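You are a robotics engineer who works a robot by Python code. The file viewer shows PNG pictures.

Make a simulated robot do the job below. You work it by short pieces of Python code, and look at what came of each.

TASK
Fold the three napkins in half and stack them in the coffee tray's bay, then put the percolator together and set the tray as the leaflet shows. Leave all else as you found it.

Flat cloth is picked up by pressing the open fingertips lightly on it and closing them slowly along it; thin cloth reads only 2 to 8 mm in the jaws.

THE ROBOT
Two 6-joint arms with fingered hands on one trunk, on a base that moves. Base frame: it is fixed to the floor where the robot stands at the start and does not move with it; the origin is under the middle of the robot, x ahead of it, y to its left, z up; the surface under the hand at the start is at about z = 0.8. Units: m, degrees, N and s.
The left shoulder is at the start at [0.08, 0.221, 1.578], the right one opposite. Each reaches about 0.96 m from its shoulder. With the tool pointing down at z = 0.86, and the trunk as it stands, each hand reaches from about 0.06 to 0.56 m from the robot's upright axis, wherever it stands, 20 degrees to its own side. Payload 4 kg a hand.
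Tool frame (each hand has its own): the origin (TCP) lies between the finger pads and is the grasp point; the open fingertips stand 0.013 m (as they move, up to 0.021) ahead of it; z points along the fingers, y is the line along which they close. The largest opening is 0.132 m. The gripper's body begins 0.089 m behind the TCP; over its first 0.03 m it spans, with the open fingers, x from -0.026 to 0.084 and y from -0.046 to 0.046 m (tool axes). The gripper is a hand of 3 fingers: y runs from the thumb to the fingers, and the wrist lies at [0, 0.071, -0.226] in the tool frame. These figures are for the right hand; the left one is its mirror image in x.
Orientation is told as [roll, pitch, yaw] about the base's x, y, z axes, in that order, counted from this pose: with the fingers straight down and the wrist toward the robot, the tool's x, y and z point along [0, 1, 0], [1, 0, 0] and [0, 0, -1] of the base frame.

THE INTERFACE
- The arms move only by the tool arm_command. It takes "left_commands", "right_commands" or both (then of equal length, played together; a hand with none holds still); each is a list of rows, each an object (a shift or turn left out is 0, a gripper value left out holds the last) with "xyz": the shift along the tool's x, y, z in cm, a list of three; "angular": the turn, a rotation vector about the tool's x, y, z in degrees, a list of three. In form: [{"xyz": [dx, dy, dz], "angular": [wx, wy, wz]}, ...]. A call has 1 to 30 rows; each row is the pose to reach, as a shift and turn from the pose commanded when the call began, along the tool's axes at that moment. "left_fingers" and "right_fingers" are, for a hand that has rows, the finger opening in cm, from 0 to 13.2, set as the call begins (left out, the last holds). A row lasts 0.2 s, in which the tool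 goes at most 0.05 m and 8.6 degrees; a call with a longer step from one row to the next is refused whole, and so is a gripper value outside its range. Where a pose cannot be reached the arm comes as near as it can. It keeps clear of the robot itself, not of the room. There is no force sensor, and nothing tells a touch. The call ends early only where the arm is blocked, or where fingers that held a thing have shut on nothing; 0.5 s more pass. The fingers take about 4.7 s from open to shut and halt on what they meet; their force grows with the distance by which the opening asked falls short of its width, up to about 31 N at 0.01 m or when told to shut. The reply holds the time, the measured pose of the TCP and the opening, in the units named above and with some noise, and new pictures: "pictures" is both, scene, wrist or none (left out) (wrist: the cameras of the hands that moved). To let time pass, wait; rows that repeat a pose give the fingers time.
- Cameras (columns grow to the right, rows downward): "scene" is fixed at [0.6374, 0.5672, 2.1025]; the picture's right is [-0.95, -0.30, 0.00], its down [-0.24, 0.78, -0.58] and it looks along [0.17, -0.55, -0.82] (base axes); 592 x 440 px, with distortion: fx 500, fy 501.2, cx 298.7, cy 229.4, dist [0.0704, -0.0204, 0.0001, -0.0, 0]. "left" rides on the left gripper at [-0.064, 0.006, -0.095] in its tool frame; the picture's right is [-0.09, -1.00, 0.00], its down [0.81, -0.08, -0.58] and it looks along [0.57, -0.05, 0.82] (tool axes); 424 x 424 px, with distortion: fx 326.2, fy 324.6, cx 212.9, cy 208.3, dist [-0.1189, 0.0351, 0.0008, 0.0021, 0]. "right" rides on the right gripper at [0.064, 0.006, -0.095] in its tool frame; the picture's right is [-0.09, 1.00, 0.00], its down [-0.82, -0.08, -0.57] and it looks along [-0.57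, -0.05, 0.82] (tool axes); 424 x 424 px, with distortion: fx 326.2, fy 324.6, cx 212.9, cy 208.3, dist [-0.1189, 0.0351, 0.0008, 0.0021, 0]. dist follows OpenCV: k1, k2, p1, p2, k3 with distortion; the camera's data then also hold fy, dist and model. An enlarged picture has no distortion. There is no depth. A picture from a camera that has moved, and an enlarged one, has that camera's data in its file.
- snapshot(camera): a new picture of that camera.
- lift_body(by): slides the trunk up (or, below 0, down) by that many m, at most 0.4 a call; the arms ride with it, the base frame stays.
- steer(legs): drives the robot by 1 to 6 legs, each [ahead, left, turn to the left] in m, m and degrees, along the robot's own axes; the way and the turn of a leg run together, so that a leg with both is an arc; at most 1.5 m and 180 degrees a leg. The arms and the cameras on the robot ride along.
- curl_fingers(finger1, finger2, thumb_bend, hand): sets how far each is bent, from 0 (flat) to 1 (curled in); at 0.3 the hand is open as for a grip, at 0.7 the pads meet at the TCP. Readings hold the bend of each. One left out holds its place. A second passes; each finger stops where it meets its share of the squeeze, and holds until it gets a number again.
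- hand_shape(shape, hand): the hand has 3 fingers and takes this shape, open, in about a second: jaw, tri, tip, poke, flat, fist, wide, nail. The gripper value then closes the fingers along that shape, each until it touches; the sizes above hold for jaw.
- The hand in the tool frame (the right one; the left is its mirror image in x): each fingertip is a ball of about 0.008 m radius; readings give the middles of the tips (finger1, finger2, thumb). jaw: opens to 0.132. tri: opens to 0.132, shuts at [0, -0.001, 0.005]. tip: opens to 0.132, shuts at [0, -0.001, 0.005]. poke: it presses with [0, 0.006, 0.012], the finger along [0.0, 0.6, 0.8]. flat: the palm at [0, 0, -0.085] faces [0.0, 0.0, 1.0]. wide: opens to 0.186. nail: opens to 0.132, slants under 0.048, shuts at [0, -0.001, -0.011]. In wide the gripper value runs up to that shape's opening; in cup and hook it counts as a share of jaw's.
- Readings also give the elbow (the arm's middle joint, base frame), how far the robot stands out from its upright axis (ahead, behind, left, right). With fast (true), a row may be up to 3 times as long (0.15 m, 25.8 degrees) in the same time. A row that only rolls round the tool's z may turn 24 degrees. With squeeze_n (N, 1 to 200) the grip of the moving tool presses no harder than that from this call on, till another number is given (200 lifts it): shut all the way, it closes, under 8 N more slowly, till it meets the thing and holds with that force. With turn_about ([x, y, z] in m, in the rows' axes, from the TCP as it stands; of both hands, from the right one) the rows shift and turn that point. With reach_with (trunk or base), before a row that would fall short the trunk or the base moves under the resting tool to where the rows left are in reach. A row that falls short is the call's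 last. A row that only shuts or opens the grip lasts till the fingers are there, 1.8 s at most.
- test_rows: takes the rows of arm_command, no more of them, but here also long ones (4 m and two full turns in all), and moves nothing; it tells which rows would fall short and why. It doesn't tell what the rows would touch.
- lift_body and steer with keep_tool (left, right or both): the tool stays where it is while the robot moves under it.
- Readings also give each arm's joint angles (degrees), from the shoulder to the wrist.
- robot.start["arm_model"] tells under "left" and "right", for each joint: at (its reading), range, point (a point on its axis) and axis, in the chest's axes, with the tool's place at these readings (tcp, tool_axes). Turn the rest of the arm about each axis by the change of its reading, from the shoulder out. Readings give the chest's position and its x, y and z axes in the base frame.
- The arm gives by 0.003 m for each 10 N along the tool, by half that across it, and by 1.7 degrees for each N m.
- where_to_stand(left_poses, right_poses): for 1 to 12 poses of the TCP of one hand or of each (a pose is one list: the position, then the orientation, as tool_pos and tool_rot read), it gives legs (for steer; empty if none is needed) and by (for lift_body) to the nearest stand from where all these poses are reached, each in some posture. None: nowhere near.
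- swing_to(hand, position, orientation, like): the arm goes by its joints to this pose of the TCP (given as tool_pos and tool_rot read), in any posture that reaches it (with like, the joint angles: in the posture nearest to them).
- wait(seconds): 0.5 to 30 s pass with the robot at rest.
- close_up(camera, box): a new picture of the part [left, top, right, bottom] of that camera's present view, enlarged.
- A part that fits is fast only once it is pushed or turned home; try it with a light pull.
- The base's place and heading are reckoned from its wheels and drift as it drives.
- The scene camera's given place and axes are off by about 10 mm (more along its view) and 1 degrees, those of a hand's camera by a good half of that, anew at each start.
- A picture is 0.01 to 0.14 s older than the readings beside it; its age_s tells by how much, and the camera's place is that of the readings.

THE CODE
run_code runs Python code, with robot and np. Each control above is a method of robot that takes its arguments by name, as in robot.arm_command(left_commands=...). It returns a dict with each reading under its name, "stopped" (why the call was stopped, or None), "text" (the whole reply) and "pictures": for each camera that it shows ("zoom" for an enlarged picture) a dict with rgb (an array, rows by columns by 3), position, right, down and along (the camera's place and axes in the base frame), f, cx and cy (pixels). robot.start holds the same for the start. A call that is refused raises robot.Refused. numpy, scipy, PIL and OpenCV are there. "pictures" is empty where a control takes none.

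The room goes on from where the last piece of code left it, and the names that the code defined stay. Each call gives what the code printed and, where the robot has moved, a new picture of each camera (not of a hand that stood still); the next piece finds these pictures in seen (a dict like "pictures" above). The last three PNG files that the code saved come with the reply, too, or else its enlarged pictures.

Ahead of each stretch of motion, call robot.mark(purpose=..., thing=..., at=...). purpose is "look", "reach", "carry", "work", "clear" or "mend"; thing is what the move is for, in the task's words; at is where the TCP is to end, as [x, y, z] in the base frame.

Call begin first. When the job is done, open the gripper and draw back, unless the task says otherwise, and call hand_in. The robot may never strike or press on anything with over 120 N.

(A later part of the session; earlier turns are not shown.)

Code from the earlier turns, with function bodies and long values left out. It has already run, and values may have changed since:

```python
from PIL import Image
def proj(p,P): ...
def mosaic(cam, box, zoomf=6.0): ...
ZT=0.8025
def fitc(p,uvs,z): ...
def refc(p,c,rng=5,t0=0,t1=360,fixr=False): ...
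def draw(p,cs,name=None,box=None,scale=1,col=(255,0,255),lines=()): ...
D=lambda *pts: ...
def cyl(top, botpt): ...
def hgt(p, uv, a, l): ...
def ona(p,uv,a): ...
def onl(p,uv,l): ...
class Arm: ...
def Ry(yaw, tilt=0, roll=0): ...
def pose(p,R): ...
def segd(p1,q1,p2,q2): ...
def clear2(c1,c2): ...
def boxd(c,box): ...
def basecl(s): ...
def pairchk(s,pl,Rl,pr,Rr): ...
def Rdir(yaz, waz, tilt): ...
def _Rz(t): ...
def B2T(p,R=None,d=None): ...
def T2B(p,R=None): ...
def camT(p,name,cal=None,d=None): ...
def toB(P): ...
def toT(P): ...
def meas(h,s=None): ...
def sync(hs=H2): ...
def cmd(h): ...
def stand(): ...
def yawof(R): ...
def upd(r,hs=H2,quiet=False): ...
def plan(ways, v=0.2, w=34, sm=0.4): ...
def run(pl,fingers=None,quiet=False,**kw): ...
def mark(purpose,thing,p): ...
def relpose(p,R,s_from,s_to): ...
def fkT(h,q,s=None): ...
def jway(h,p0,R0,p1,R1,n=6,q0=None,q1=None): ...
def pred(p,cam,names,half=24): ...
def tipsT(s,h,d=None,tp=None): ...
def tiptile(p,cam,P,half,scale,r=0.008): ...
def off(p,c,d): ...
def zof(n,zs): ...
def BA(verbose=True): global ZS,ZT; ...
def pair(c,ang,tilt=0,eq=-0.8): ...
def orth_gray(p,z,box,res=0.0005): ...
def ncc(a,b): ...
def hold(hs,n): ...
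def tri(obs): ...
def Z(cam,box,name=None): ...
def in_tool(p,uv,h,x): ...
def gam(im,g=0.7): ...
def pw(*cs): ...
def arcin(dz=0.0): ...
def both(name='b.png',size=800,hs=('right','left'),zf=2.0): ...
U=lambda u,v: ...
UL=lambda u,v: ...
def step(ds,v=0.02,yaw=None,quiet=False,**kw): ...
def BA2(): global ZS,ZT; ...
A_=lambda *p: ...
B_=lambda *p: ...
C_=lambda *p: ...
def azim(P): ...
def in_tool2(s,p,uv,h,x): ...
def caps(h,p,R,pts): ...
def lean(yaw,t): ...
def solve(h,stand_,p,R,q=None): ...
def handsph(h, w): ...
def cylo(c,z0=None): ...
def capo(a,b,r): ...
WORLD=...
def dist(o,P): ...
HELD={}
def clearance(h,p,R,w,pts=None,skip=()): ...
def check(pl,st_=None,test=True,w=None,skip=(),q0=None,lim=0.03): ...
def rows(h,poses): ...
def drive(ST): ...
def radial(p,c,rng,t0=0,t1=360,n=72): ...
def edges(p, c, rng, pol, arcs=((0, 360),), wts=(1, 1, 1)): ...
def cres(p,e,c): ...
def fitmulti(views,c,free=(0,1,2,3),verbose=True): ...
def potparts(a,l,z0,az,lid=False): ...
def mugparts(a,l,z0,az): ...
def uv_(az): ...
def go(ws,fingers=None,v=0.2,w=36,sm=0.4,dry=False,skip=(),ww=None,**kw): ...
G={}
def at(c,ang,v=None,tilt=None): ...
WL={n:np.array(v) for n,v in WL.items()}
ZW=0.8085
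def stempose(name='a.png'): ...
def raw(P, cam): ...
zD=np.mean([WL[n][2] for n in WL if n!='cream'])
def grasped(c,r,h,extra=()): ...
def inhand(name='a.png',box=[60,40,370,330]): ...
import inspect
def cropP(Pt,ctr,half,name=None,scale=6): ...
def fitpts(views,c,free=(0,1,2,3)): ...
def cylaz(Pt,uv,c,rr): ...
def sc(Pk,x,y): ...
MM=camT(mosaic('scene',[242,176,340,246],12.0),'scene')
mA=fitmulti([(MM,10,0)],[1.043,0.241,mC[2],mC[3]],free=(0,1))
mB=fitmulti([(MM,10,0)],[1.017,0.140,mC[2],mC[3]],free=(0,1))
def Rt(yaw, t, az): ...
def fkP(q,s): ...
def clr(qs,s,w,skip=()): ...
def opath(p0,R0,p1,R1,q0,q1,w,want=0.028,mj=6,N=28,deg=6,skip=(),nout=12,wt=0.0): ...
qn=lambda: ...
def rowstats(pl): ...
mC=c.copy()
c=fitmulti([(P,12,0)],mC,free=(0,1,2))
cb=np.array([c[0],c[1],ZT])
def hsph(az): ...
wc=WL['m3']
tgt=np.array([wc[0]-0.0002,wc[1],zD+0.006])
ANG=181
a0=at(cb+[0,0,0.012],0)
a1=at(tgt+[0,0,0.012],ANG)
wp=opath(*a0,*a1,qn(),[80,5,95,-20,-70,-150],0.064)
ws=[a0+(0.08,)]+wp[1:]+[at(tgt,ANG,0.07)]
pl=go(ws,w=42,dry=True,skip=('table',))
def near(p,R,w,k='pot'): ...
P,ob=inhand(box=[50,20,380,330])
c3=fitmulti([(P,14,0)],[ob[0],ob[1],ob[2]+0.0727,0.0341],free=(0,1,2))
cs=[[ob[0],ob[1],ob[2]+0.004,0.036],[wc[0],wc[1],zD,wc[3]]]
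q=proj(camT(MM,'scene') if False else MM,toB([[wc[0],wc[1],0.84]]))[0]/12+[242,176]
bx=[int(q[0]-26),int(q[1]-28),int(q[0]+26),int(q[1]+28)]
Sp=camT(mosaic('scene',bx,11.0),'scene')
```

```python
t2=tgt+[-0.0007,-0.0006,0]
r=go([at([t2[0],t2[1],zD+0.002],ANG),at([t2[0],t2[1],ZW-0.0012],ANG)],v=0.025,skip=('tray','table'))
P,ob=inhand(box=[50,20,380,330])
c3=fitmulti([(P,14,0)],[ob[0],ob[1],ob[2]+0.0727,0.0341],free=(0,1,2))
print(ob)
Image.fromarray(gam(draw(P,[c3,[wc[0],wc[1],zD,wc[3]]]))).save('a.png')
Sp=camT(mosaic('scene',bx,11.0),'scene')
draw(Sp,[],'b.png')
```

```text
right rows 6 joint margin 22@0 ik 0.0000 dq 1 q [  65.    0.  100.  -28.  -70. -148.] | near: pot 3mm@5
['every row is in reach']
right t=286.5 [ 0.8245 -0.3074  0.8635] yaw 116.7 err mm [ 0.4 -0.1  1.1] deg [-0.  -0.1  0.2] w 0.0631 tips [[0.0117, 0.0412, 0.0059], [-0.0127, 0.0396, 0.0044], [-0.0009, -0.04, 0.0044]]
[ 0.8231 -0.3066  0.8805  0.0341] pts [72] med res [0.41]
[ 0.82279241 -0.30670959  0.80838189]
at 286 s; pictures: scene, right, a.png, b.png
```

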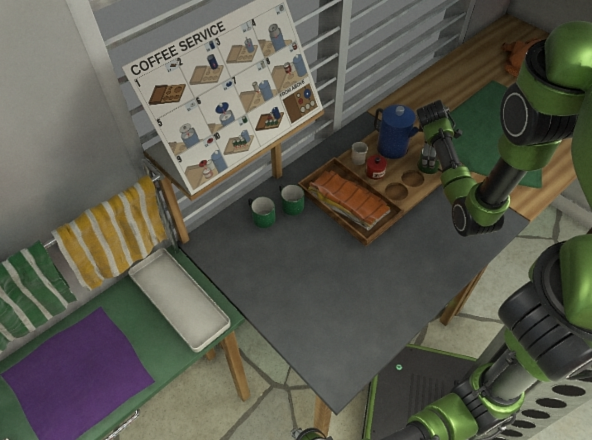

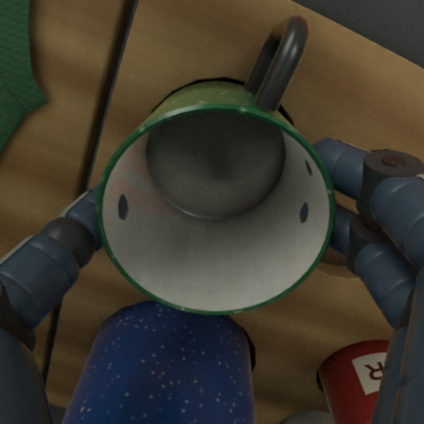

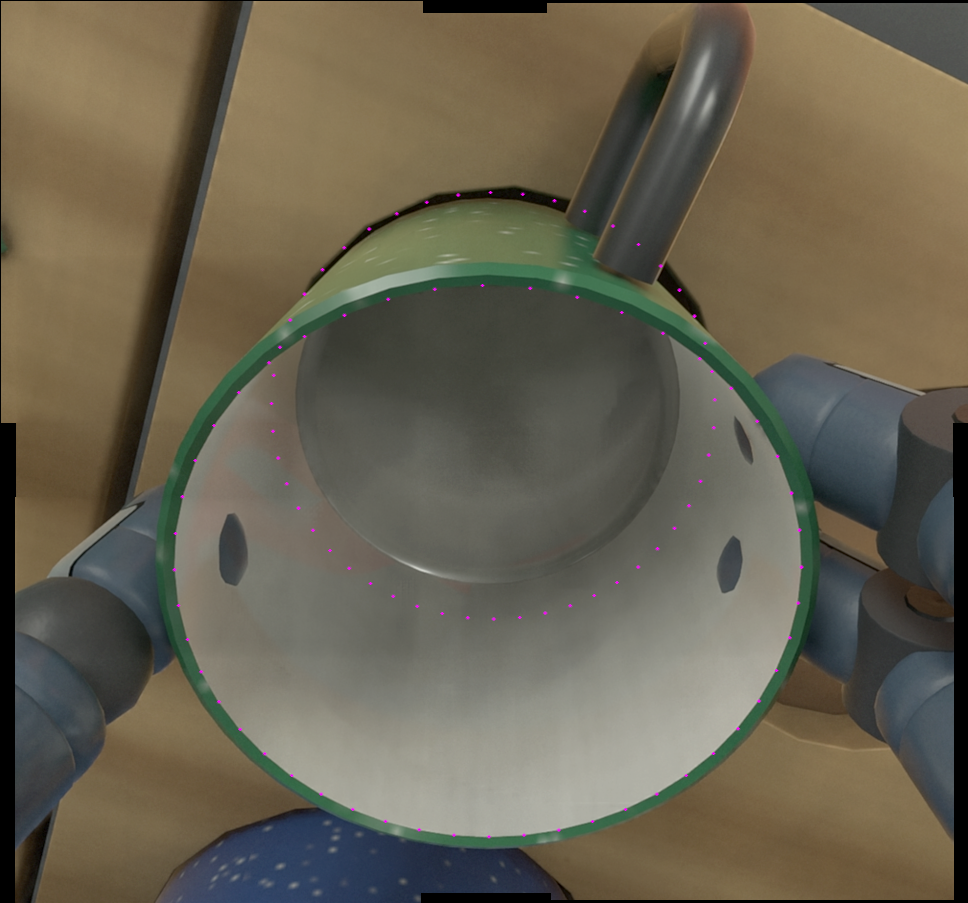

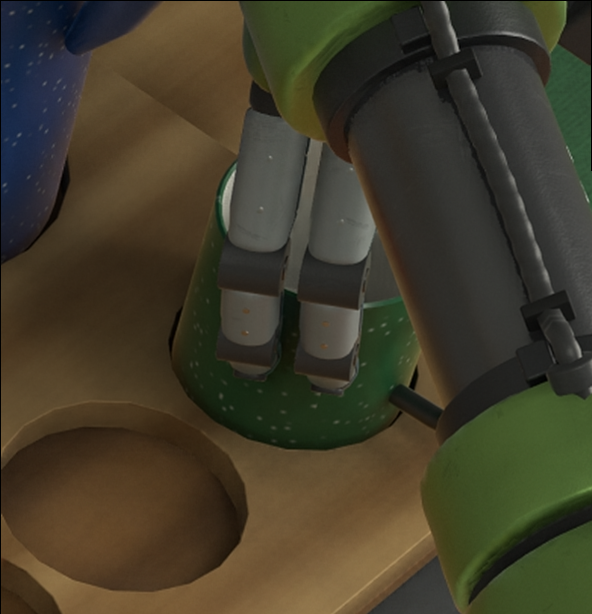

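```python
HELD.clear()
p,R=cmd('right')
mark('clear','first mug',[p[0],p[1],0.90])
r=run(hold(['right'],2),fingers=8.6)
WORLD['m3']=mugparts(c3[0],c3[1],ZW,180)
s=stand()
def evalg(m_,nm,well,yaw,ln,ang,gz=0.851):
    R_=lean(yaw,ln); pg=np.array([m_[0],m_[1],gz])-0.0045*R_[:,2]; o=''
    for dz_ in (0,0.04):
        q,e,m,pts=solve('right',s,pg+[0,0,dz_],R_,np.array([0,20,70,30,-90,70.])); cl=clearance('right',pg+[0,0,dz_],R_,0.09,pts,(nm,'table'))
        hd=min((dist(o_,pg+handsph('right',0.066)[:,:3]@R_.T)-handsph('right',0.066)[:,3]).min() for o_ in WORLD[nm][1:])
        o+=' m%2.0f e%.3f '%(m,e)+' '.join('%s %d'%(k,v*1000) for k,v in cl.items() if v<0.03 or (k=='shelf' and dz_))+';'
    o+=' hd %d || '%(hd*1000)
    R2=_Rz(np.radians(ang))@R_; p2=np.array([well[0],well[1],gz+0.008])-0.0045*R2[:,2]
    q,e,m,pts=solve('right',s,p2,R2,np.array([50,0,100,-25,-70,-145.])); cl=clearance('right',p2,R2,0.078,pts,('table',))
    print(yaw,ln,o,'m%2.0f q6 %d'%(m,q[5]),' '.join('%s %d'%(k,v*1000) for k,v in cl.items() if v<0.03))
for yaw in (-55,-50,-45,-40):
    for ln in (18,24,30): evalg(mB,'mugB',WL['m2'],yaw,ln,180)
```

```text
right t=287.8 [ 0.824  -0.3071  0.8631] yaw 116.7 err mm [-0.1  0.2  0.7] deg [-0.  -0.1  0.2] w 0.0855 tips [[0.0123, 0.0512, 0.0053], [-0.0122, 0.0503, 0.0054], [0.0007, -0.0522, 0.0041]]
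-55 18  m20 e0.000 tray 8 napkins 13; m15 e0.000 shelf 8; hd 14 ||  m27 q6 -144 tray 26 pot 17 m3 7
-55 24  m23 e0.000 tray 8 napkins 12; m18 e0.000 shelf 21; hd 14 ||  m27 q6 -144 tray 25 pot 16 m3 7
-55 30  m26 e0.000 tray 7 napkins 10; m22 e0.000 shelf 37; hd 14 ||  m27 q6 -145 tray 24 pot 16 m3 7
-50 18  m17 e0.000 tray 10 napkins 15; m12 e0.000 shelf 9; hd 11 ||  m23 q6 -149 tray 26 pot 17 m3 11
-50 24  m20 e0.000 tray 9 napkins 14; m15 e0.000 shelf 23; hd 11 ||  m23 q6 -148 tray 25 pot 17 m3 11
-50 30  m22 e0.000 tray 9 napkins 12; m18 e0.000 shelf 39; hd 11 ||  m23 q6 -148 tray 24 pot 17 m3 11
-45 18  m14 e0.000 tray 11 napkins 18; m 9 e0.000 shelf 9; hd 8 ||  m18 q6 -153 tray 26 pot 18 m3 15
-45 24  m17 e0.000 tray 11 napkins 16; m12 e0.000 shelf 24; hd 8 ||  m19 q6 -152 tray 25 pot 19 m3 15
-45 30  m19 e0.000 tray 11 napkins 14; m14 e0.000 shelf 41; hd 8 ||  m20 q6 -152 tray 24 pot 20 m3 15
-40 18  m12 e0.000 tray 14 napkins 22; m 6 e0.000 shelf 9; hd 4 ||  m13 q6 -158 tray 26 pot 20 m3 19
-40 24  m14 e0.000 tray 13 napkins 19; m 9 e0.000 shelf 24; hd 4 ||  m15 q6 -157 tray 25 pot 22 m3 19
-40 30  m16 e0.000 tray 13 napkins 16; m11 e0.000 shelf 42; hd 5 ||  m16 q6 -155 tray 24 pot 23 m3 19
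at 288 s; pictures: scene, right
```

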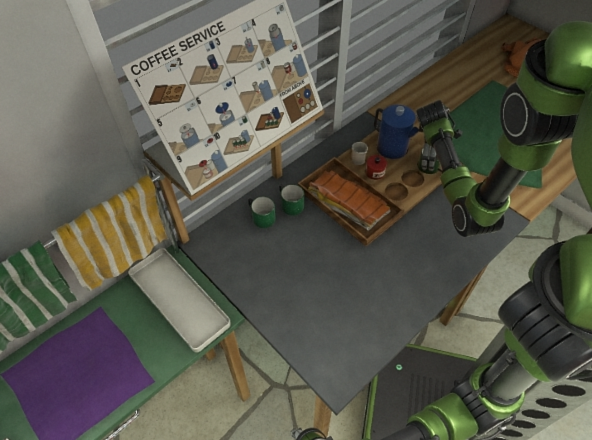

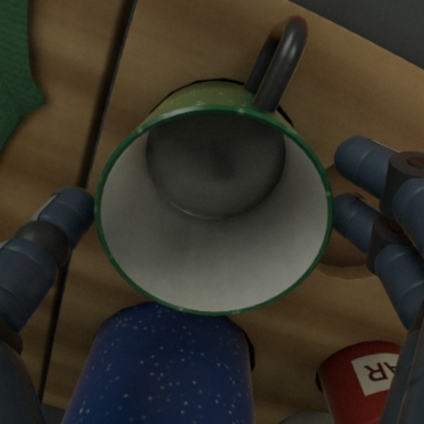

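```python
RmB=lean(-47,27); pgB=np.array([mB[0],mB[1],0.852])-0.0045*RmB[:,2]
hB=pgB-0.02*RmB[:,2]+[0,0,0.022]
p,R=cmd('right')
wp=opath(p+[0,0,0.04],R,hB,RmB,qn(),[10,20,70,35,-95,65],0.092)
ws=[(p+[0,0,0.03],R,0.12)]+wp[1:]
pl=go(ws,fingers=9.2,w=42,dry=True); rowstats(pl)
```

```text
[ 0.824 -0.307  0.902] yaw  117 tilt  8 m 21 m3 16 shelf 272
[ 0.82  -0.24   0.927] yaw  102 tilt  7 m 29 m3 28 shelf 253
[ 0.84  -0.181  0.938] yaw   92 tilt 20 m 22 pot 44 shelf 234
[ 0.871 -0.132  0.943] yaw   83 tilt 30 m 17 sugar 46 shelf 213
[ 0.905 -0.091  0.944] yaw   73 tilt 39 m 14 sugar 29 shelf 189
[ 0.937 -0.056  0.944] yaw   58 tilt 45 m 12 sugar 36 shelf 165
[ 0.964 -0.025  0.942] yaw   38 tilt 50 m 10 napkins 43 shelf 143
[0.983 0.004 0.94 ] yaw   16 tilt 51 m  9 napkins 28 shelf 122
[0.994 0.032 0.936] yaw   -3 tilt 50 m  7 napkins 28 shelf 103
[0.999 0.059 0.93 ] yaw  -17 tilt 47 m  6 napkins 33 shelf 84
[1.    0.084 0.923] yaw  -27 tilt 42 m  6 mugB 35 shelf 65
[1.002 0.108 0.913] yaw  -36 tilt 35 m  8 mugB 27 shelf 48
[1.008 0.133 0.896] yaw  -47 tilt 27 m 13 mugB 18 shelf 35
right rows 26 joint margin 6@19 ik 0.0000 dq 9 q [  29.   17.   80.   47. -102.   50.] | near: napkins 28mm@15, mugB 18mm@25, pot 7mm@0, sugar 28mm@10, m3 7mm@1
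['every row is in reach']
max step 0.031 m 8.2 deg 26
at 288 s; pictures: scene
```

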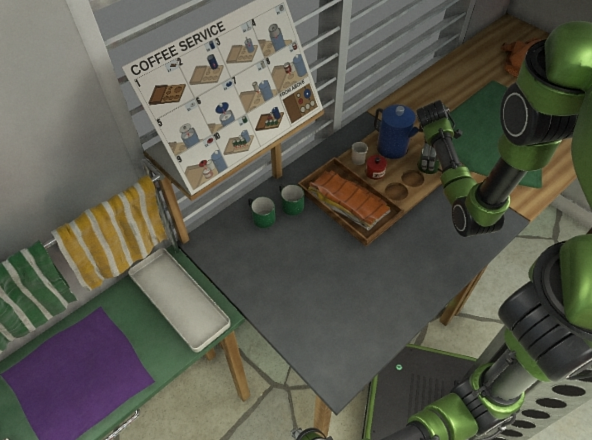

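```python
ws=[(p+[0,0,0.042],R,0.12)]+wp[1:]
pl=go(ws,fingers=9.2,w=42,dry=True); rowstats(pl)
cl=[clearance('right',a,b,0.088,None,())['m3'] for a,b in pl['right'][:8]]; print(np.round(cl,3))
if min(cl)>0.0075 and len(pl['right'])<=30:
    mark('reach','second mug',pgB)
    r=run(pl,fingers=9.2)
    PMB=camT(mosaic('right',[0,10,424,414],2.4),'right')
    c=fitmulti([(PMB,10,0),(MM,5,0)],mB)
    draw(PMB,[c,[c[0],c[1],ZT+0.004,0.036],mA],'a.png',lines=[[[c[0]+0.036,c[1],0.86],[c[0]+0.058,c[1],0.86],[c[0]+0.058,c[1],0.82]]])
```

```text
right rows 27 joint margin 6@20 ik 0.0000 dq 9 q [  29.   17.   80.   47. -102.   50.] | near: napkins 28mm@16, mugB 18mm@26, pot 6mm@0, sugar 28mm@11, m3 10mm@0
['every row is in reach']
max step 0.031 m 8.1 deg 27
[0.008 0.009 0.011 0.02  0.026 0.029 0.04  0.062]
right t=293.7 [1.0084 0.1332 0.8963] yaw -47.0 err mm [-0.1  0.1  0.5] deg [-0.1 -0.2 -0.1] w 0.0916 tips [[0.0123, 0.0549, 0.0043], [-0.0119, 0.0535, 0.0059], [0.0002, -0.0558, 0.0039]]
[1.0166 0.1405 0.8723 0.0341] pts [72, 72] med res [0.05, 0.5]
at 294 s; pictures: scene, right, a.png
```

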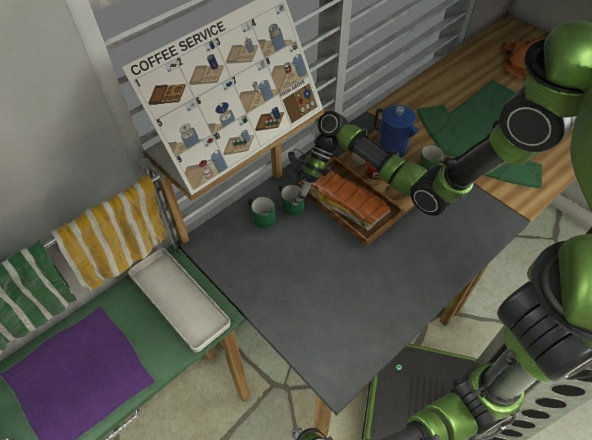

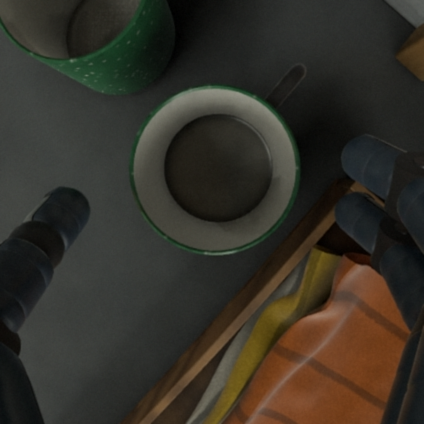

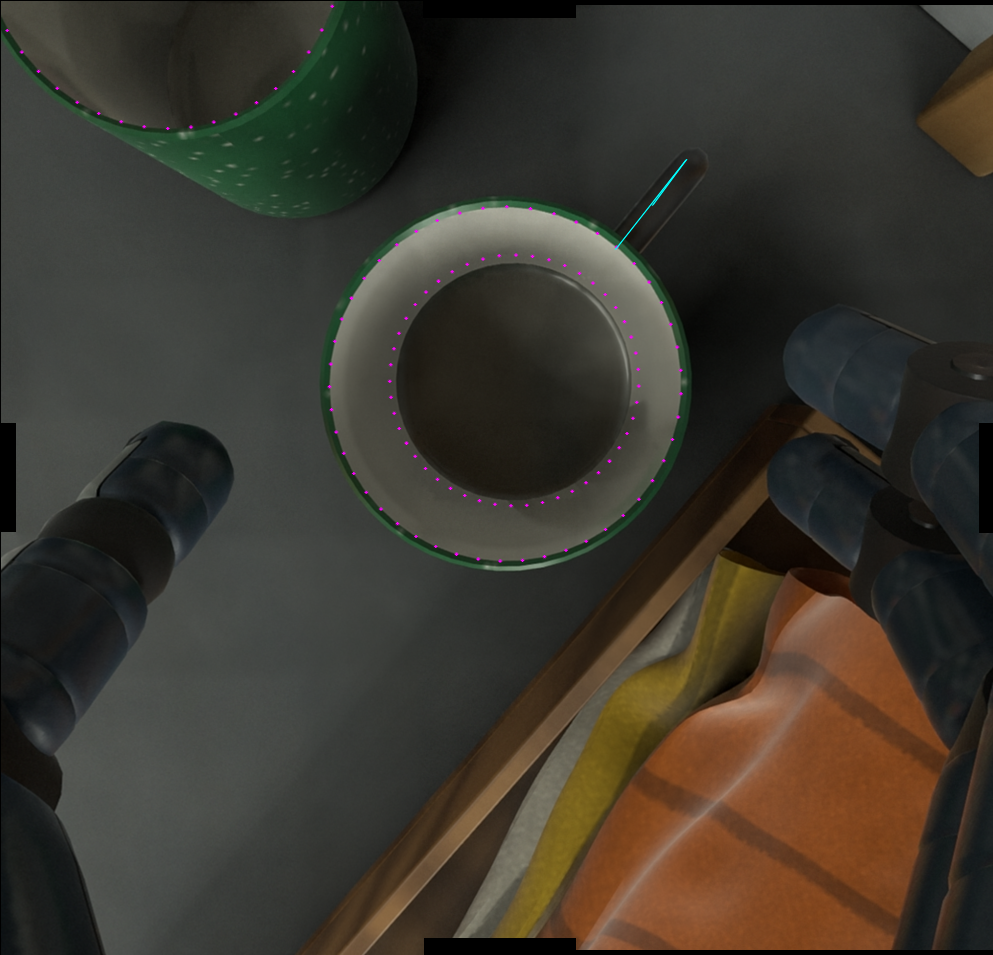

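```python
mB=c.copy()
pg=np.array([mB[0],mB[1],0.8515])-0.0045*RmB[:,2]-0.0008*RmB[:,1]
r=go([(pg,RmB)],v=0.06,skip=('mugB',))
r=run(hold(['right'],2),fingers=5.6,squeeze_n=20)
P=camT(mosaic('right',[50,20,380,350],2.8),'right')
c=fitmulti([(P,12,0)],mB,free=(0,1,2))
cf=fitmulti([(P,10,0)],[c[0],c[1],ZT+0.004,0.0341],free=(0,1,2))
draw(P,[c,cf],'a.png',lines=[[[c[0]+0.036,c[1],0.86],[c[0]+0.058,c[1],0.86],[c[0]+0.058,c[1],0.82]]])
```

```text
right rows 6 joint margin 14@0 ik 0.0000 dq 2 q [ 28.  19.  71.  47. -96.  45.] | near: tray 11mm@5, napkins 15mm@5
['every row is in reach']
right t=295.3 [1.0146 0.14   0.856 ] yaw -47.0 err mm [0.1 0.3 0.5] deg [-0.1 -0.1 -0.1] w 0.0916 tips [[0.0123, 0.0549, 0.0043], [-0.0119, 0.0535, 0.0059], [0.0002, -0.0558, 0.0039]]
right t=296.6 [1.0147 0.1402 0.8559] yaw -47.0 err mm [0.1 0.5 0.4] deg [-0.2 -0.1 -0.1] w 0.0638 tips [[0.0124, 0.0405, 0.0054], [-0.0126, 0.0417, 0.005], [0.0002, -0.0397, 0.004]]
[1.017  0.1397 0.8727 0.0341] pts [72] med res [0.21]
[1.0163 0.14   0.8048 0.0341] pts [72] med res [0.23]
at 297 s; pictures: scene, right, a.png
```

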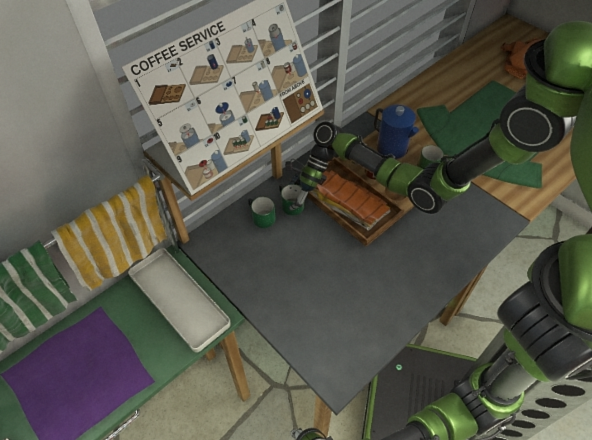

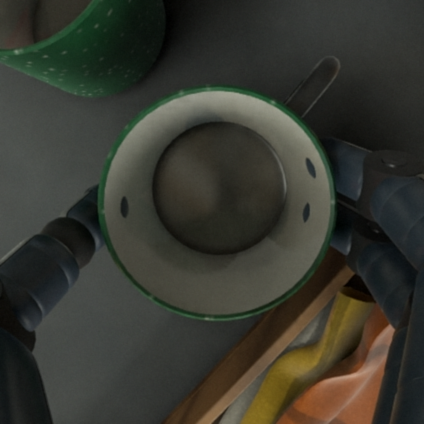

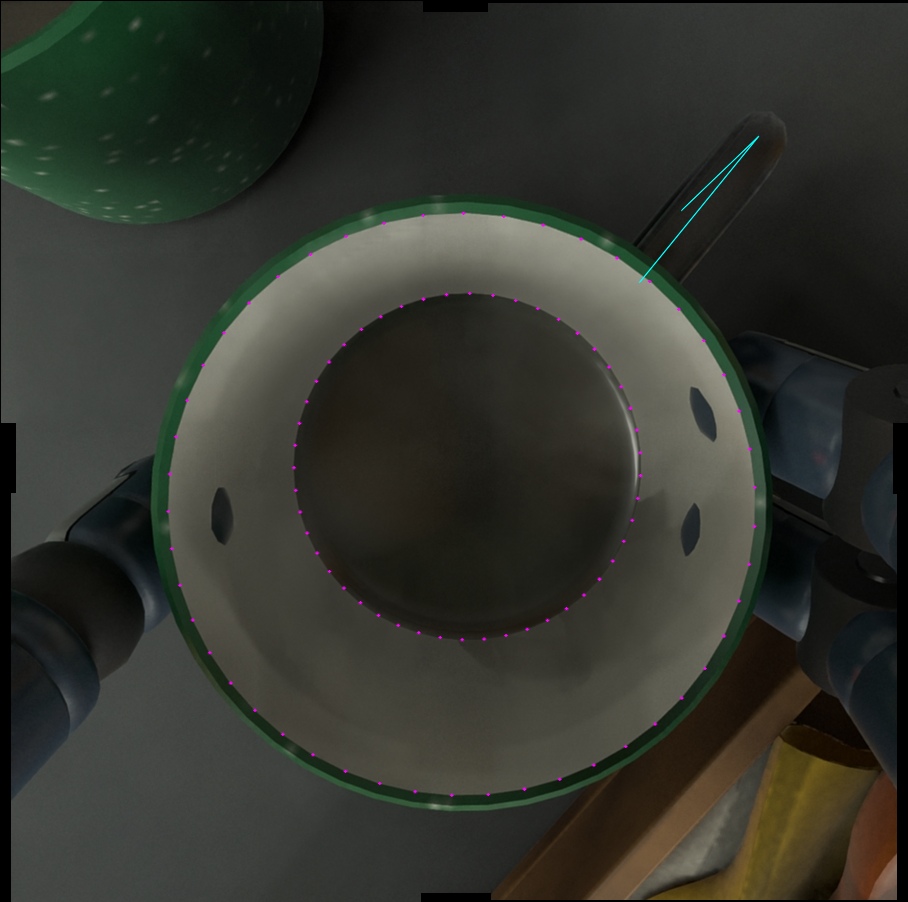

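```python
WORLD.pop('mugB',None)
cb=np.array([cf[0],cf[1],ZT])
grasped(cb,0.036,0.072,hsph(-2))
wc=WL['m2']; print(wc)
tgt=np.array([wc[0]-0.0005,wc[1]-0.0005,zD+0.006]); ANG=181.5
a0=at(cb+[-0.001,0,0.012],0); a1=at(tgt+[-0.002,0.004,0.022],ANG)
wp=opath(*a0,*a1,qn(),[55,0,100,-22,-70,-150],0.064)
ws=[a0+(0.08,)]+wp[1:]+[at(tgt,ANG,0.07)]
pl=go(ws,w=42,dry=True,skip=('table',)); rowstats(pl)
for k in ('m3','tray','pot','sugar','shelf','napkins','mugA'): print(k,[round(clearance('right',a,b,0.064,None,())[k]*1000) for a,b in pl['right']])
```

```text
[ 0.82321745 -0.22388126  0.82024045  0.03765551]
[1.014 0.14  0.868] yaw  -47 tilt 27 m 17 table 12 shelf 55
[1.013 0.141 0.894] yaw  -39 tilt 38 m 17 tray 28 shelf 43
[1.02  0.129 0.918] yaw  -30 tilt 47 m 17 tray 35 shelf 40
[1.024 0.109 0.934] yaw  -18 tilt 54 m 17 napkins 31 shelf 48
[1.023 0.085 0.943] yaw   -0 tilt 57 m 17 napkins 29 shelf 62
[1.011 0.056 0.947] yaw   26 tilt 57 m 16 napkins 29 shelf 82
[0.989 0.023 0.951] yaw   53 tilt 54 m 15 napkins 33 shelf 106
[ 0.956 -0.011  0.955] yaw   74 tilt 47 m 13 napkins 37 shelf 130
[ 0.917 -0.045  0.956] yaw   89 tilt 38 m 12 napkins 39 shelf 149
[ 0.876 -0.079  0.953] yaw  101 tilt 27 m 12 sugar 45 shelf 159
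[ 0.842 -0.118  0.943] yaw  113 tilt 15 m 15 sugar 30 shelf 156
[ 0.823 -0.164  0.926] yaw  124 tilt 15 m 22 sugar 31 shelf 147
[ 0.822 -0.22   0.904] yaw  135 tilt 27 m 15 m3 14 shelf 155
right rows 31 joint margin 12@19 ik 0.0000 dq 9 q [  45.   -3.  103.  -42.  -77. -155.] | near: tray 6mm@30, napkins 22mm@0, pot 16mm@29, sugar 26mm@24, m3 10mm@30
['every row is in reach']
max step 0.024 m 8.1 deg 31
m3 [311, 313, 313, 310, 308, 305, 302, 298, 293, 288, 278, 265, 251, 238, 227, 217, 206, 189, 174, 161, 150, 138, 124, 109, 94, 75, 52, 27, 14, 11, 10]
tray [21, 24, 25, 26, 29, 33, 36, 40, 43, 46, 49, 53, 56, 58, 60, 61, 62, 62, 60, 58, 55, 51, 48, 48, 49, 43, 37, 29, 19, 10, 6]
pot [200, 203, 206, 206, 206, 205, 202, 199, 194, 189, 184, 174, 160, 146, 135, 127, 118, 111, 106, 97, 89, 83, 77, 70, 63, 54, 38, 23, 16, 16, 16]
sugar [176, 182, 188, 191, 191, 186, 180, 173, 165, 154, 143, 134, 124, 107, 91, 79, 72, 64, 61, 57, 44, 34, 29, 26, 26, 28, 36, 49, 57, 58, 58]
shelf [63, 55, 46, 42, 40, 40, 42, 46, 52, 59, 67, 77, 88, 99, 111, 122, 133, 142, 150, 155, 157, 158, 156, 153, 149, 147, 147, 152, 159, 163, 165]
napkins [22, 28, 39, 44, 40, 35, 32, 30, 30, 28, 27, 27, 30, 32, 34, 35, 36, 37, 39, 44, 50, 57, 66, 77, 91, 111, 135, 151, 155, 153, 153]
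mugA [33, 32, 30, 30, 34, 39, 48, 58, 70, 81, 94, 106, 120, 133, 146, 162, 182, 205, 229, 249, 269, 290, 310, 331, 353, 377, 379, 367, 358, 354, 352]
at 297 s; pictures: scene
```

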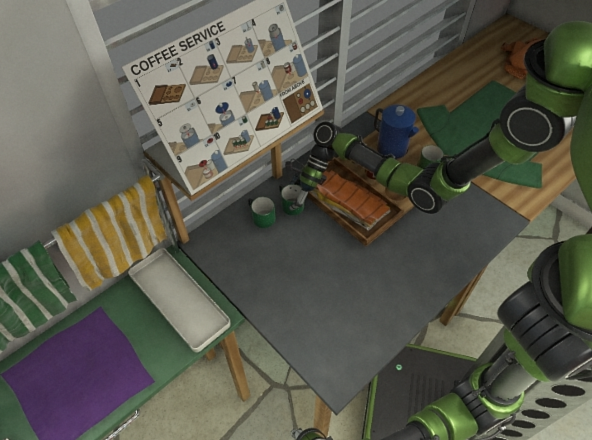

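```python
src=inspect.getsource(opath).replace("np.maximum(0,W-D).ravel()*400])","np.maximum(0,W-D).ravel()*400,wt*np.array([np.degrees(np.arccos(np.clip((a[1]@G['R'][2])[2],-1,1))) for a in F])])")
exec(src.replace('def opath','def opath2'))
wp=opath2(*a0,*a1,qn(),[55,0,100,-22,-70,-150],0.064,wt=0.05)
print([round(np.degrees(np.arccos(np.clip((b@G['R'][2])[2],-1,1)))) for a,b in wp])
ws=[a0+(0.08,)]+wp[1:]+[at(tgt,ANG,0.07)]
pl=go(ws,w=43,dry=True,skip=('table',)); rowstats(pl)
for k in ('m3','tray','pot','sugar','shelf','napkins','mugA'): print(k,[round(clearance('right',a,b,0.064,None,())[k]*1000) for a,b in pl['right']])
```

```text
[1.014 0.14  0.868] yaw  -47 tilt 27 m 17 table 12 shelf 55
[1.009 0.143 0.887] yaw  -37 tilt 31 m 11 mugA 28 shelf 47
[1.014 0.138 0.9  ] yaw  -25 tilt 37 m  7 tray 29 shelf 44
[1.028 0.122 0.914] yaw  -11 tilt 43 m  6 tray 28 shelf 41
[1.042 0.096 0.929] yaw   10 tilt 46 m  6 napkins 27 shelf 40
[1.046 0.059 0.942] yaw   41 tilt 43 m  6 napkins 26 shelf 42
[1.034 0.013 0.952] yaw   69 tilt 33 m  6 napkins 28 shelf 47
[ 1.008 -0.035  0.962] yaw   87 tilt 20 m  6 napkins 40 shelf 48
[ 0.968 -0.077  0.973] yaw  100 tilt 11 m  6 shelf 44 shelf 44
[ 0.923 -0.11   0.979] yaw  111 tilt 16 m  7 sugar 35 shelf 41
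[ 0.88  -0.139  0.973] yaw  120 tilt 24 m 11 sugar 34 shelf 51
[ 0.846 -0.174  0.949] yaw  129 tilt 28 m 18 sugar 29 shelf 87
[ 0.822 -0.22   0.904] yaw  135 tilt 27 m 15 m3 14 shelf 155
[0, 4, 13, 26, 38, 44, 43, 35, 23, 12, 4, 3, 0]
right rows 30 joint margin 5@10 ik 0.0000 dq 9 q [  45.   -3.  103.  -42.  -77. -155.] | near: legs 29mm@11, tray 6mm@29, napkins 22mm@0, mugA 29mm@3, pot 16mm@28, sugar 27mm@25, m3 10mm@29
['every row is in reach']
max step 0.038 m 8.5 deg 30
m3 [311, 314, 316, 317, 316, 317, 317, 319, 316, 311, 306, 302, 298, 294, 285, 273, 261, 250, 240, 224, 208, 183, 153, 120, 86, 52, 27, 14, 11, 10]
tray [21, 26, 28, 28, 27, 27, 27, 28, 30, 33, 36, 41, 45, 49, 52, 55, 58, 62, 66, 71, 76, 81, 86, 84, 77, 61, 39, 20, 10, 6]
pot [200, 202, 202, 201, 199, 198, 198, 198, 199, 200, 195, 186, 179, 172, 165, 156, 141, 124, 109, 97, 85, 73, 62, 52, 43, 33, 24, 16, 16, 16]
sugar [176, 183, 189, 192, 187, 183, 178, 174, 168, 163, 160, 154, 141, 130, 122, 117, 109, 102, 92, 68, 49, 39, 33, 31, 31, 27, 45, 56, 58, 58]
shelf [63, 55, 48, 45, 44, 42, 41, 40, 39, 39, 40, 40, 42, 44, 46, 47, 48, 48, 48, 46, 44, 42, 43, 51, 70, 102, 136, 157, 163, 165]
napkins [22, 29, 40, 46, 44, 39, 33, 29, 27, 25, 24, 23, 24, 26, 27, 29, 32, 37, 46, 58, 70, 81, 93, 105, 121, 140, 152, 155, 153, 153]
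mugA [33, 31, 29, 29, 31, 35, 41, 50, 59, 70, 83, 95, 103, 112, 124, 140, 159, 182, 209, 233, 255, 280, 306, 336, 345, 348, 355, 357, 354, 352]
at 297 s; pictures: scene
```

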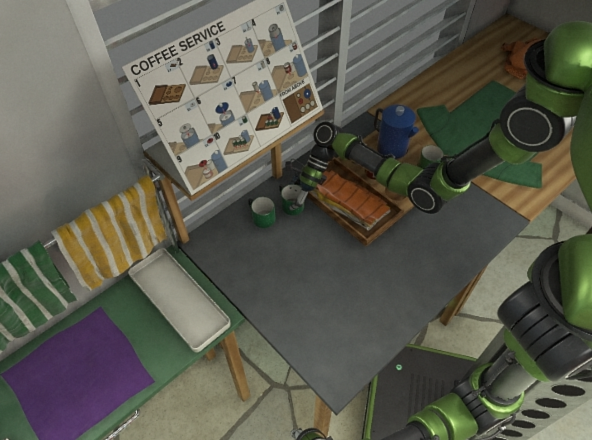

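```python
import io,contextlib
with contextlib.redirect_stdout(io.StringIO()):
    wp=opath(*a0,*a1,qn(),[55,0,100,-22,-70,-150],0.064)
ws=[a0+(0.08,)]+wp[1:]+[at(tgt,ANG,0.07)]
pl=go(ws,w=43.5,dry=True,skip=('table',)); rowstats(pl)
if len(pl['right'])<=30:
    mark('carry','second mug',at([tgt[0],tgt[1],ZW],ANG)[0])
    r=run(pl)
    P,ob=inhand(box=[0,0,424,380])
    c3=fitmulti([(P,14,0)],[ob[0],ob[1],ob[2]+0.072,0.0341],free=(0,1,2))
    cf=fitmulti([(P,12,0)],[ob[0],ob[1],ob[2]+0.004,0.0341],free=(0,1,2))
    print(ob)
    cs=[[cf[0],cf[1],ob[2]+0.004,0.036],[wc[0],wc[1],zD,wc[3]]]
    Image.fromarray(gam(draw(P,[c3,cf,list(WL['m1']),[WORLD['m3'][0][1],WORLD['m3'][0][2],0.8805,0.0341]]))).save('a.png')
    q=proj(MM,toB([[wc[0],wc[1],0.84]]))[0]/12+[242,176]
    bx=[int(q[0]-28),int(q[1]-28),int(q[0]+28),int(q[1]+28)]
    Sp=camT(mosaic('scene',bx,11.0),'scene')
    draw(Sp,cs,'b.png')
```

```text
right rows 30 joint margin 12@18 ik 0.0000 dq 10 q [  45.   -3.  103.  -42.  -77. -155.] | near: tray 6mm@29, napkins 22mm@0, pot 16mm@28, sugar 26mm@23, m3 10mm@29
['every row is in reach']
max step 0.025 m 8.4 deg 30
right t=303.3 [ 0.8241 -0.2244  0.8816] yaw 134.5 err mm [-0.3  0.1  0. ] deg [-0. -0.  0.] w 0.0637 tips [[0.0124, 0.0405, 0.0054], [-0.0126, 0.0417, 0.005], [0.0002, -0.0397, 0.004]]
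[ 0.822  -0.2237  0.898   0.0341] pts [72] med res [0.13]
[ 0.8222 -0.2243  0.8304  0.0341] pts [72] med res [0.16]
[ 0.82244681 -0.22429291  0.82628411]
at 303 s; pictures: scene, right, a.png, b.png
```

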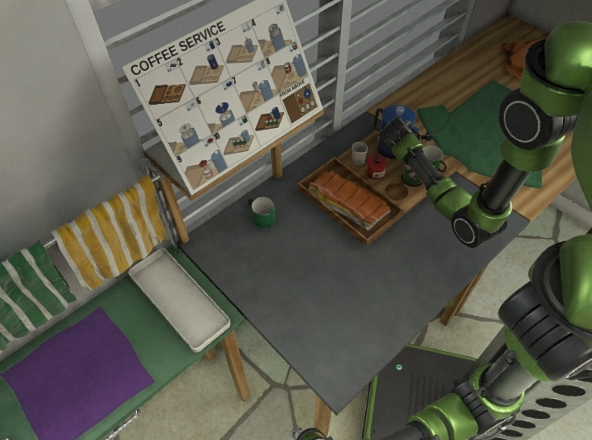

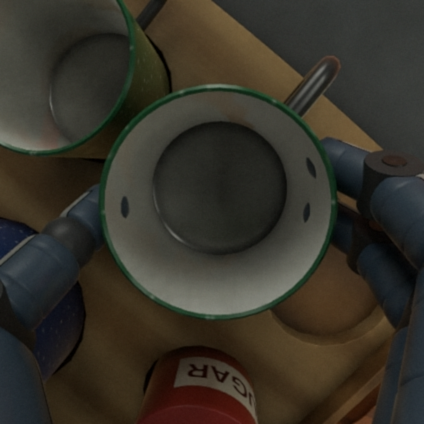

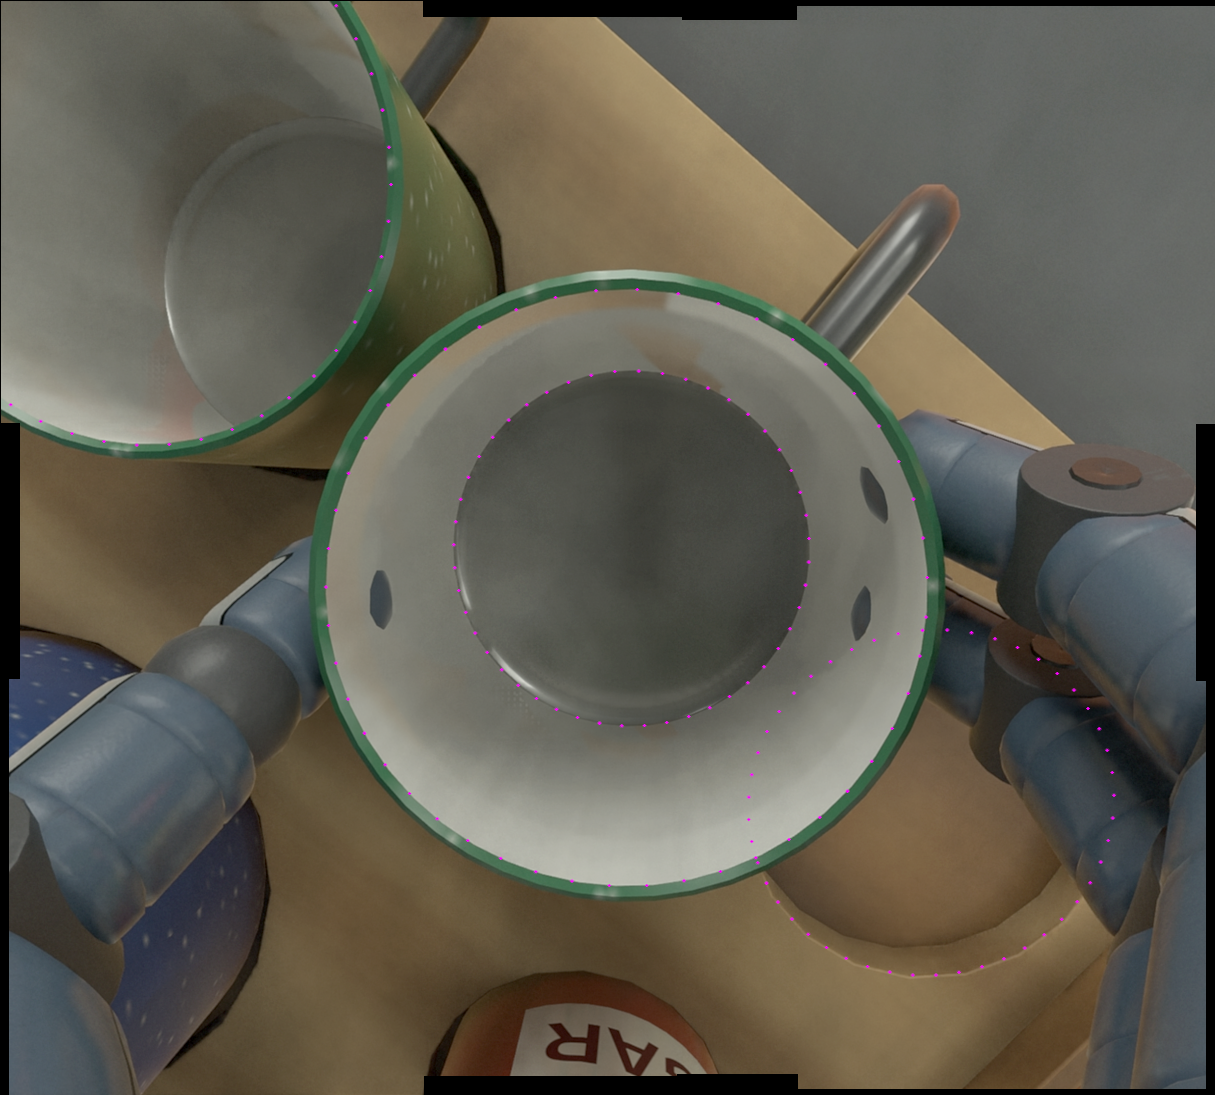

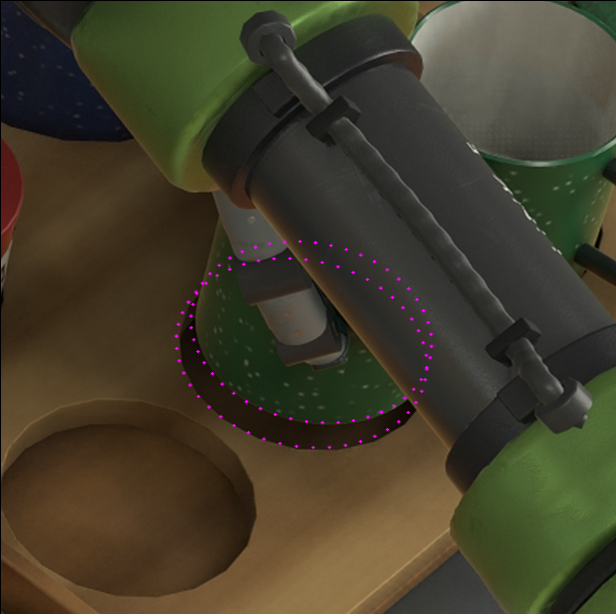

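```python
t2=tgt+[0.0007,0.0002,0]
r=go([at([t2[0],t2[1],zD+0.002],ANG),at([t2[0],t2[1],ZW-0.0008],ANG)],v=0.025,skip=('tray','table'))
P,ob=inhand(box=[0,0,424,380])
c3=fitmulti([(P,14,0)],[ob[0],ob[1],ob[2]+0.072,0.0341],free=(0,1,2))
cf=fitmulti([(P,12,0)],[ob[0],ob[1],ob[2]+0.004,0.0341],free=(0,1,2))
print(ob)
Sp=camT(mosaic('scene',bx,11.0),'scene')
draw(Sp,[],'b.png')
```

```text
right rows 6 joint margin 18@0 ik 0.0000 dq 1 q [  45.   -3.   99.  -42.  -75. -152.] | near: pot 16mm@0, m3 10mm@0
['every row is in reach']
right t=305.0 [ 0.8255 -0.2237  0.8639] yaw 134.5 err mm [0.5 0.6 0.9] deg [-0. -0.  0.] w 0.0637 tips [[0.0124, 0.0405, 0.0054], [-0.0126, 0.0417, 0.005], [0.0002, -0.0397, 0.004]]
[ 0.8234 -0.223   0.8805  0.0341] pts [72] med res [0.13]
[ 0.8237 -0.2234  0.8128  0.0341] pts [72] med res [0.22]
[ 0.82389072 -0.22359641  0.80858411]
at 305 s; pictures: scene, right, b.png
```

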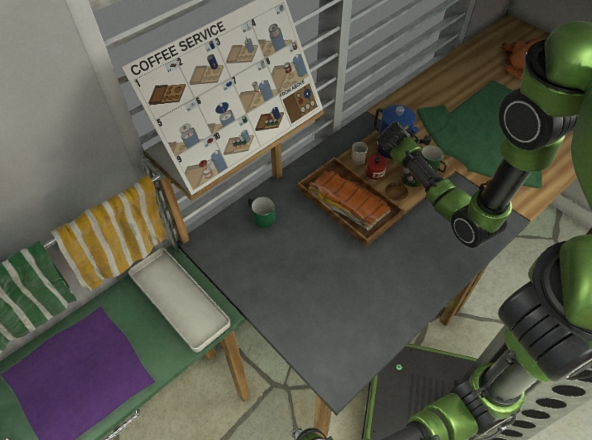

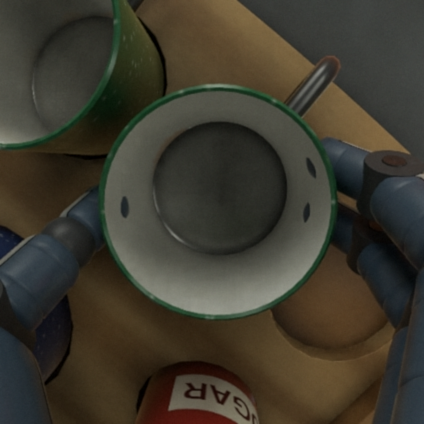

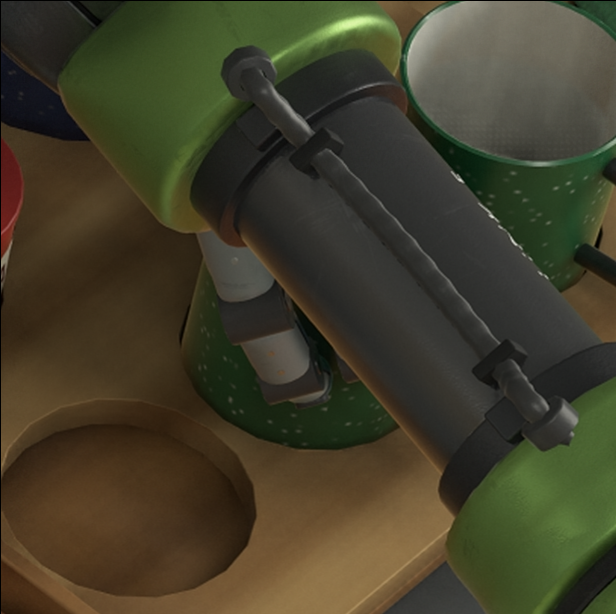

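```python
HELD.clear()
p,R=cmd('right')
print({k:round(v*1000) for k,v in clearance('right',p,R,0.083,None,()).items() if v<0.03})
mark('clear','second mug',[p[0],p[1],0.905])
r=run(hold(['right'],2),fingers=8.3)
WORLD['m2']=mugparts(c3[0],c3[1],ZW,180)
s=stand()
for yaw in (-44,-38,-33):
    for ln in (28,32,36): evalg(mA,'mugA',WL['m1'],yaw,ln,172)
```

```text
{'tray': 25, 'pot': 17, 'm3': 13}
right t=306.3 [ 0.8254 -0.2235  0.8636] yaw 134.5 err mm [0.4 0.8 0.6] deg [-0.  0.  0.] w 0.0825 tips [[0.0127, 0.0485, 0.0053], [-0.0114, 0.0502, 0.0063], [0.0002, -0.0504, 0.004]]
-44 28  m28 e0.000 ; m23 e0.000 shelf 19; hd 13 ||  m26 q6 -138 tray 11 sugar 23 m2 8
-44 32  m30 e0.000 ; m25 e0.000 shelf 27; hd 13 ||  m24 q6 -139 tray 11 sugar 20 m2 8
-44 36  m31 e0.000 ; m27 e0.000 shelf 36; hd 13 ||  m22 q6 -139 tray 10 sugar 18 m2 8
-38 28  m25 e0.000 ; m19 e0.000 shelf 19; hd 9 ||  m30 q6 -142 tray 12 sugar 18 m2 13
-38 32  m26 e0.000 ; m21 e0.000 shelf 27; hd 9 ||  m28 q6 -142 tray 12 sugar 16 m2 13
-38 36  m27 e0.000 ; m22 e0.000 shelf 36; hd 10 ||  m26 q6 -143 tray 11 sugar 14 m2 13
-33 28  m22 e0.000 legs 28; m16 e0.000 shelf 19 legs 28; hd 6 ||  m26 q6 -145 tray 13 sugar 15 m2 17
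-33 32  m23 e0.000 ; m18 e0.000 shelf 27; hd 6 ||  m26 q6 -145 tray 13 sugar 13 m2 17
-33 36  m24 e0.000 ; m19 e0.000 shelf 36; hd 7 ||  m26 q6 -145 tray 13 sugar 11 m2 17
at 306 s; pictures: scene, right
```

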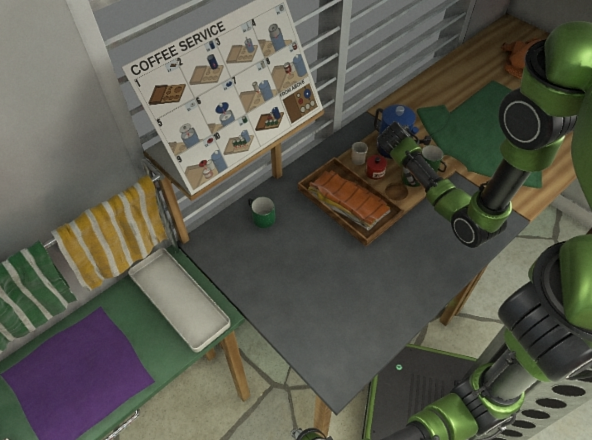

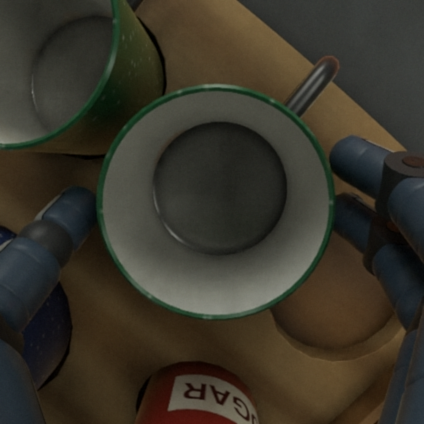

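```python
WORLD['mugA']=mugparts(mA[0],mA[1],ZT,7)
RmA=lean(-39,32); pgA=np.array([mA[0],mA[1],0.852])-0.0045*RmA[:,2]
hA=pgA-0.03*RmA[:,2]+[0,0,0.012]
p,R=cmd('right')
up=-0.02*R[:,2]+[0,0,0.026]
wp=opath(p+up,R,hA,RmA,qn(),[10,30,55,45,-90,35],0.092)
ws=[(p+up,R,0.12)]+wp[1:]
pl=go(ws,fingers=9.2,w=43,dry=True); rowstats(pl)
for k in ('m3','m2','pot','sugar','shelf','napkins','mugA'): print(k,[round(clearance('right',a,b,0.092,None,())[k]*1000) for a,b in pl['right']])
```

```text
[ 0.832 -0.218  0.907] yaw  135 tilt 27 m 15 pot 11 shelf 147
[ 0.871 -0.167  0.923] yaw  122 tilt 13 m 25 pot 21 shelf 114
[ 0.913 -0.122  0.932] yaw  110 tilt  7 m 19 sugar 29 shelf 96
[ 0.952 -0.079  0.937] yaw   99 tilt 17 m 14 cream 38 shelf 85
[ 0.985 -0.035  0.939] yaw   87 tilt 28 m 11 cream 50 shelf 78
[1.009 0.006 0.94 ] yaw   72 tilt 37 m  8 napkins 40 shelf 71
[1.025 0.045 0.939] yaw   51 tilt 45 m  7 napkins 30 shelf 64
[1.034 0.078 0.936] yaw   28 tilt 49 m  6 napkins 27 shelf 58
[1.037 0.108 0.931] yaw    7 tilt 51 m  6 legs 41 shelf 53
[1.034 0.135 0.923] yaw   -8 tilt 50 m  7 legs 45 shelf 50
[1.028 0.163 0.913] yaw  -19 tilt 46 m  9 shelf 46 shelf 46
[1.023 0.193 0.901] yaw  -28 tilt 41 m 13 mugA 30 shelf 39
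[1.031 0.227 0.893] yaw  -39 tilt 32 m 20 mugA 18 shelf 29
right rows 28 joint margin 6@17 ik 0.0000 dq 10 q [ 21.  24.  67.  49. -95.  43.] | near: shelf 29mm@27, napkins 27mm@16, mugA 18mm@27, pot 12mm@1, sugar 27mm@7, m3 14mm@0, m2 9mm@0
['every row is in reach']
max step 0.030 m 8.3 deg 28
m3 [14, 18, 33, 55, 80, 104, 127, 151, 171, 191, 207, 223, 241, 258, 270, 278, 286, 294, 303, 311, 312, 314, 319, 328, 342, 362, 380, 387]
m2 [9, 10, 20, 31, 44, 60, 78, 98, 119, 137, 153, 166, 180, 194, 209, 221, 226, 233, 239, 247, 255, 261, 263, 270, 281, 299, 316, 323]
pot [14, 12, 14, 15, 19, 25, 34, 46, 60, 78, 97, 118, 131, 142, 152, 162, 173, 184, 185, 186, 189, 193, 200, 211, 227, 250, 269, 277]
sugar [60, 73, 78, 65, 49, 41, 30, 27, 32, 40, 53, 67, 81, 94, 108, 124, 141, 151, 159, 165, 172, 181, 192, 198, 207, 223, 238, 244]
shelf [169, 159, 144, 130, 116, 106, 98, 92, 87, 83, 79, 76, 73, 69, 66, 63, 59, 57, 54, 52, 50, 48, 45, 42, 37, 32, 30, 29]
napkins [145, 148, 146, 133, 115, 98, 87, 81, 80, 82, 88, 67, 47, 34, 31, 29, 27, 29, 39, 52, 66, 82, 90, 91, 95, 101, 109, 112]
mugA [345, 350, 356, 359, 361, 335, 308, 280, 255, 233, 214, 197, 180, 166, 155, 145, 137, 130, 111, 93, 77, 62, 50, 39, 29, 22, 19, 18]
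at 306 s; pictures: scene
```

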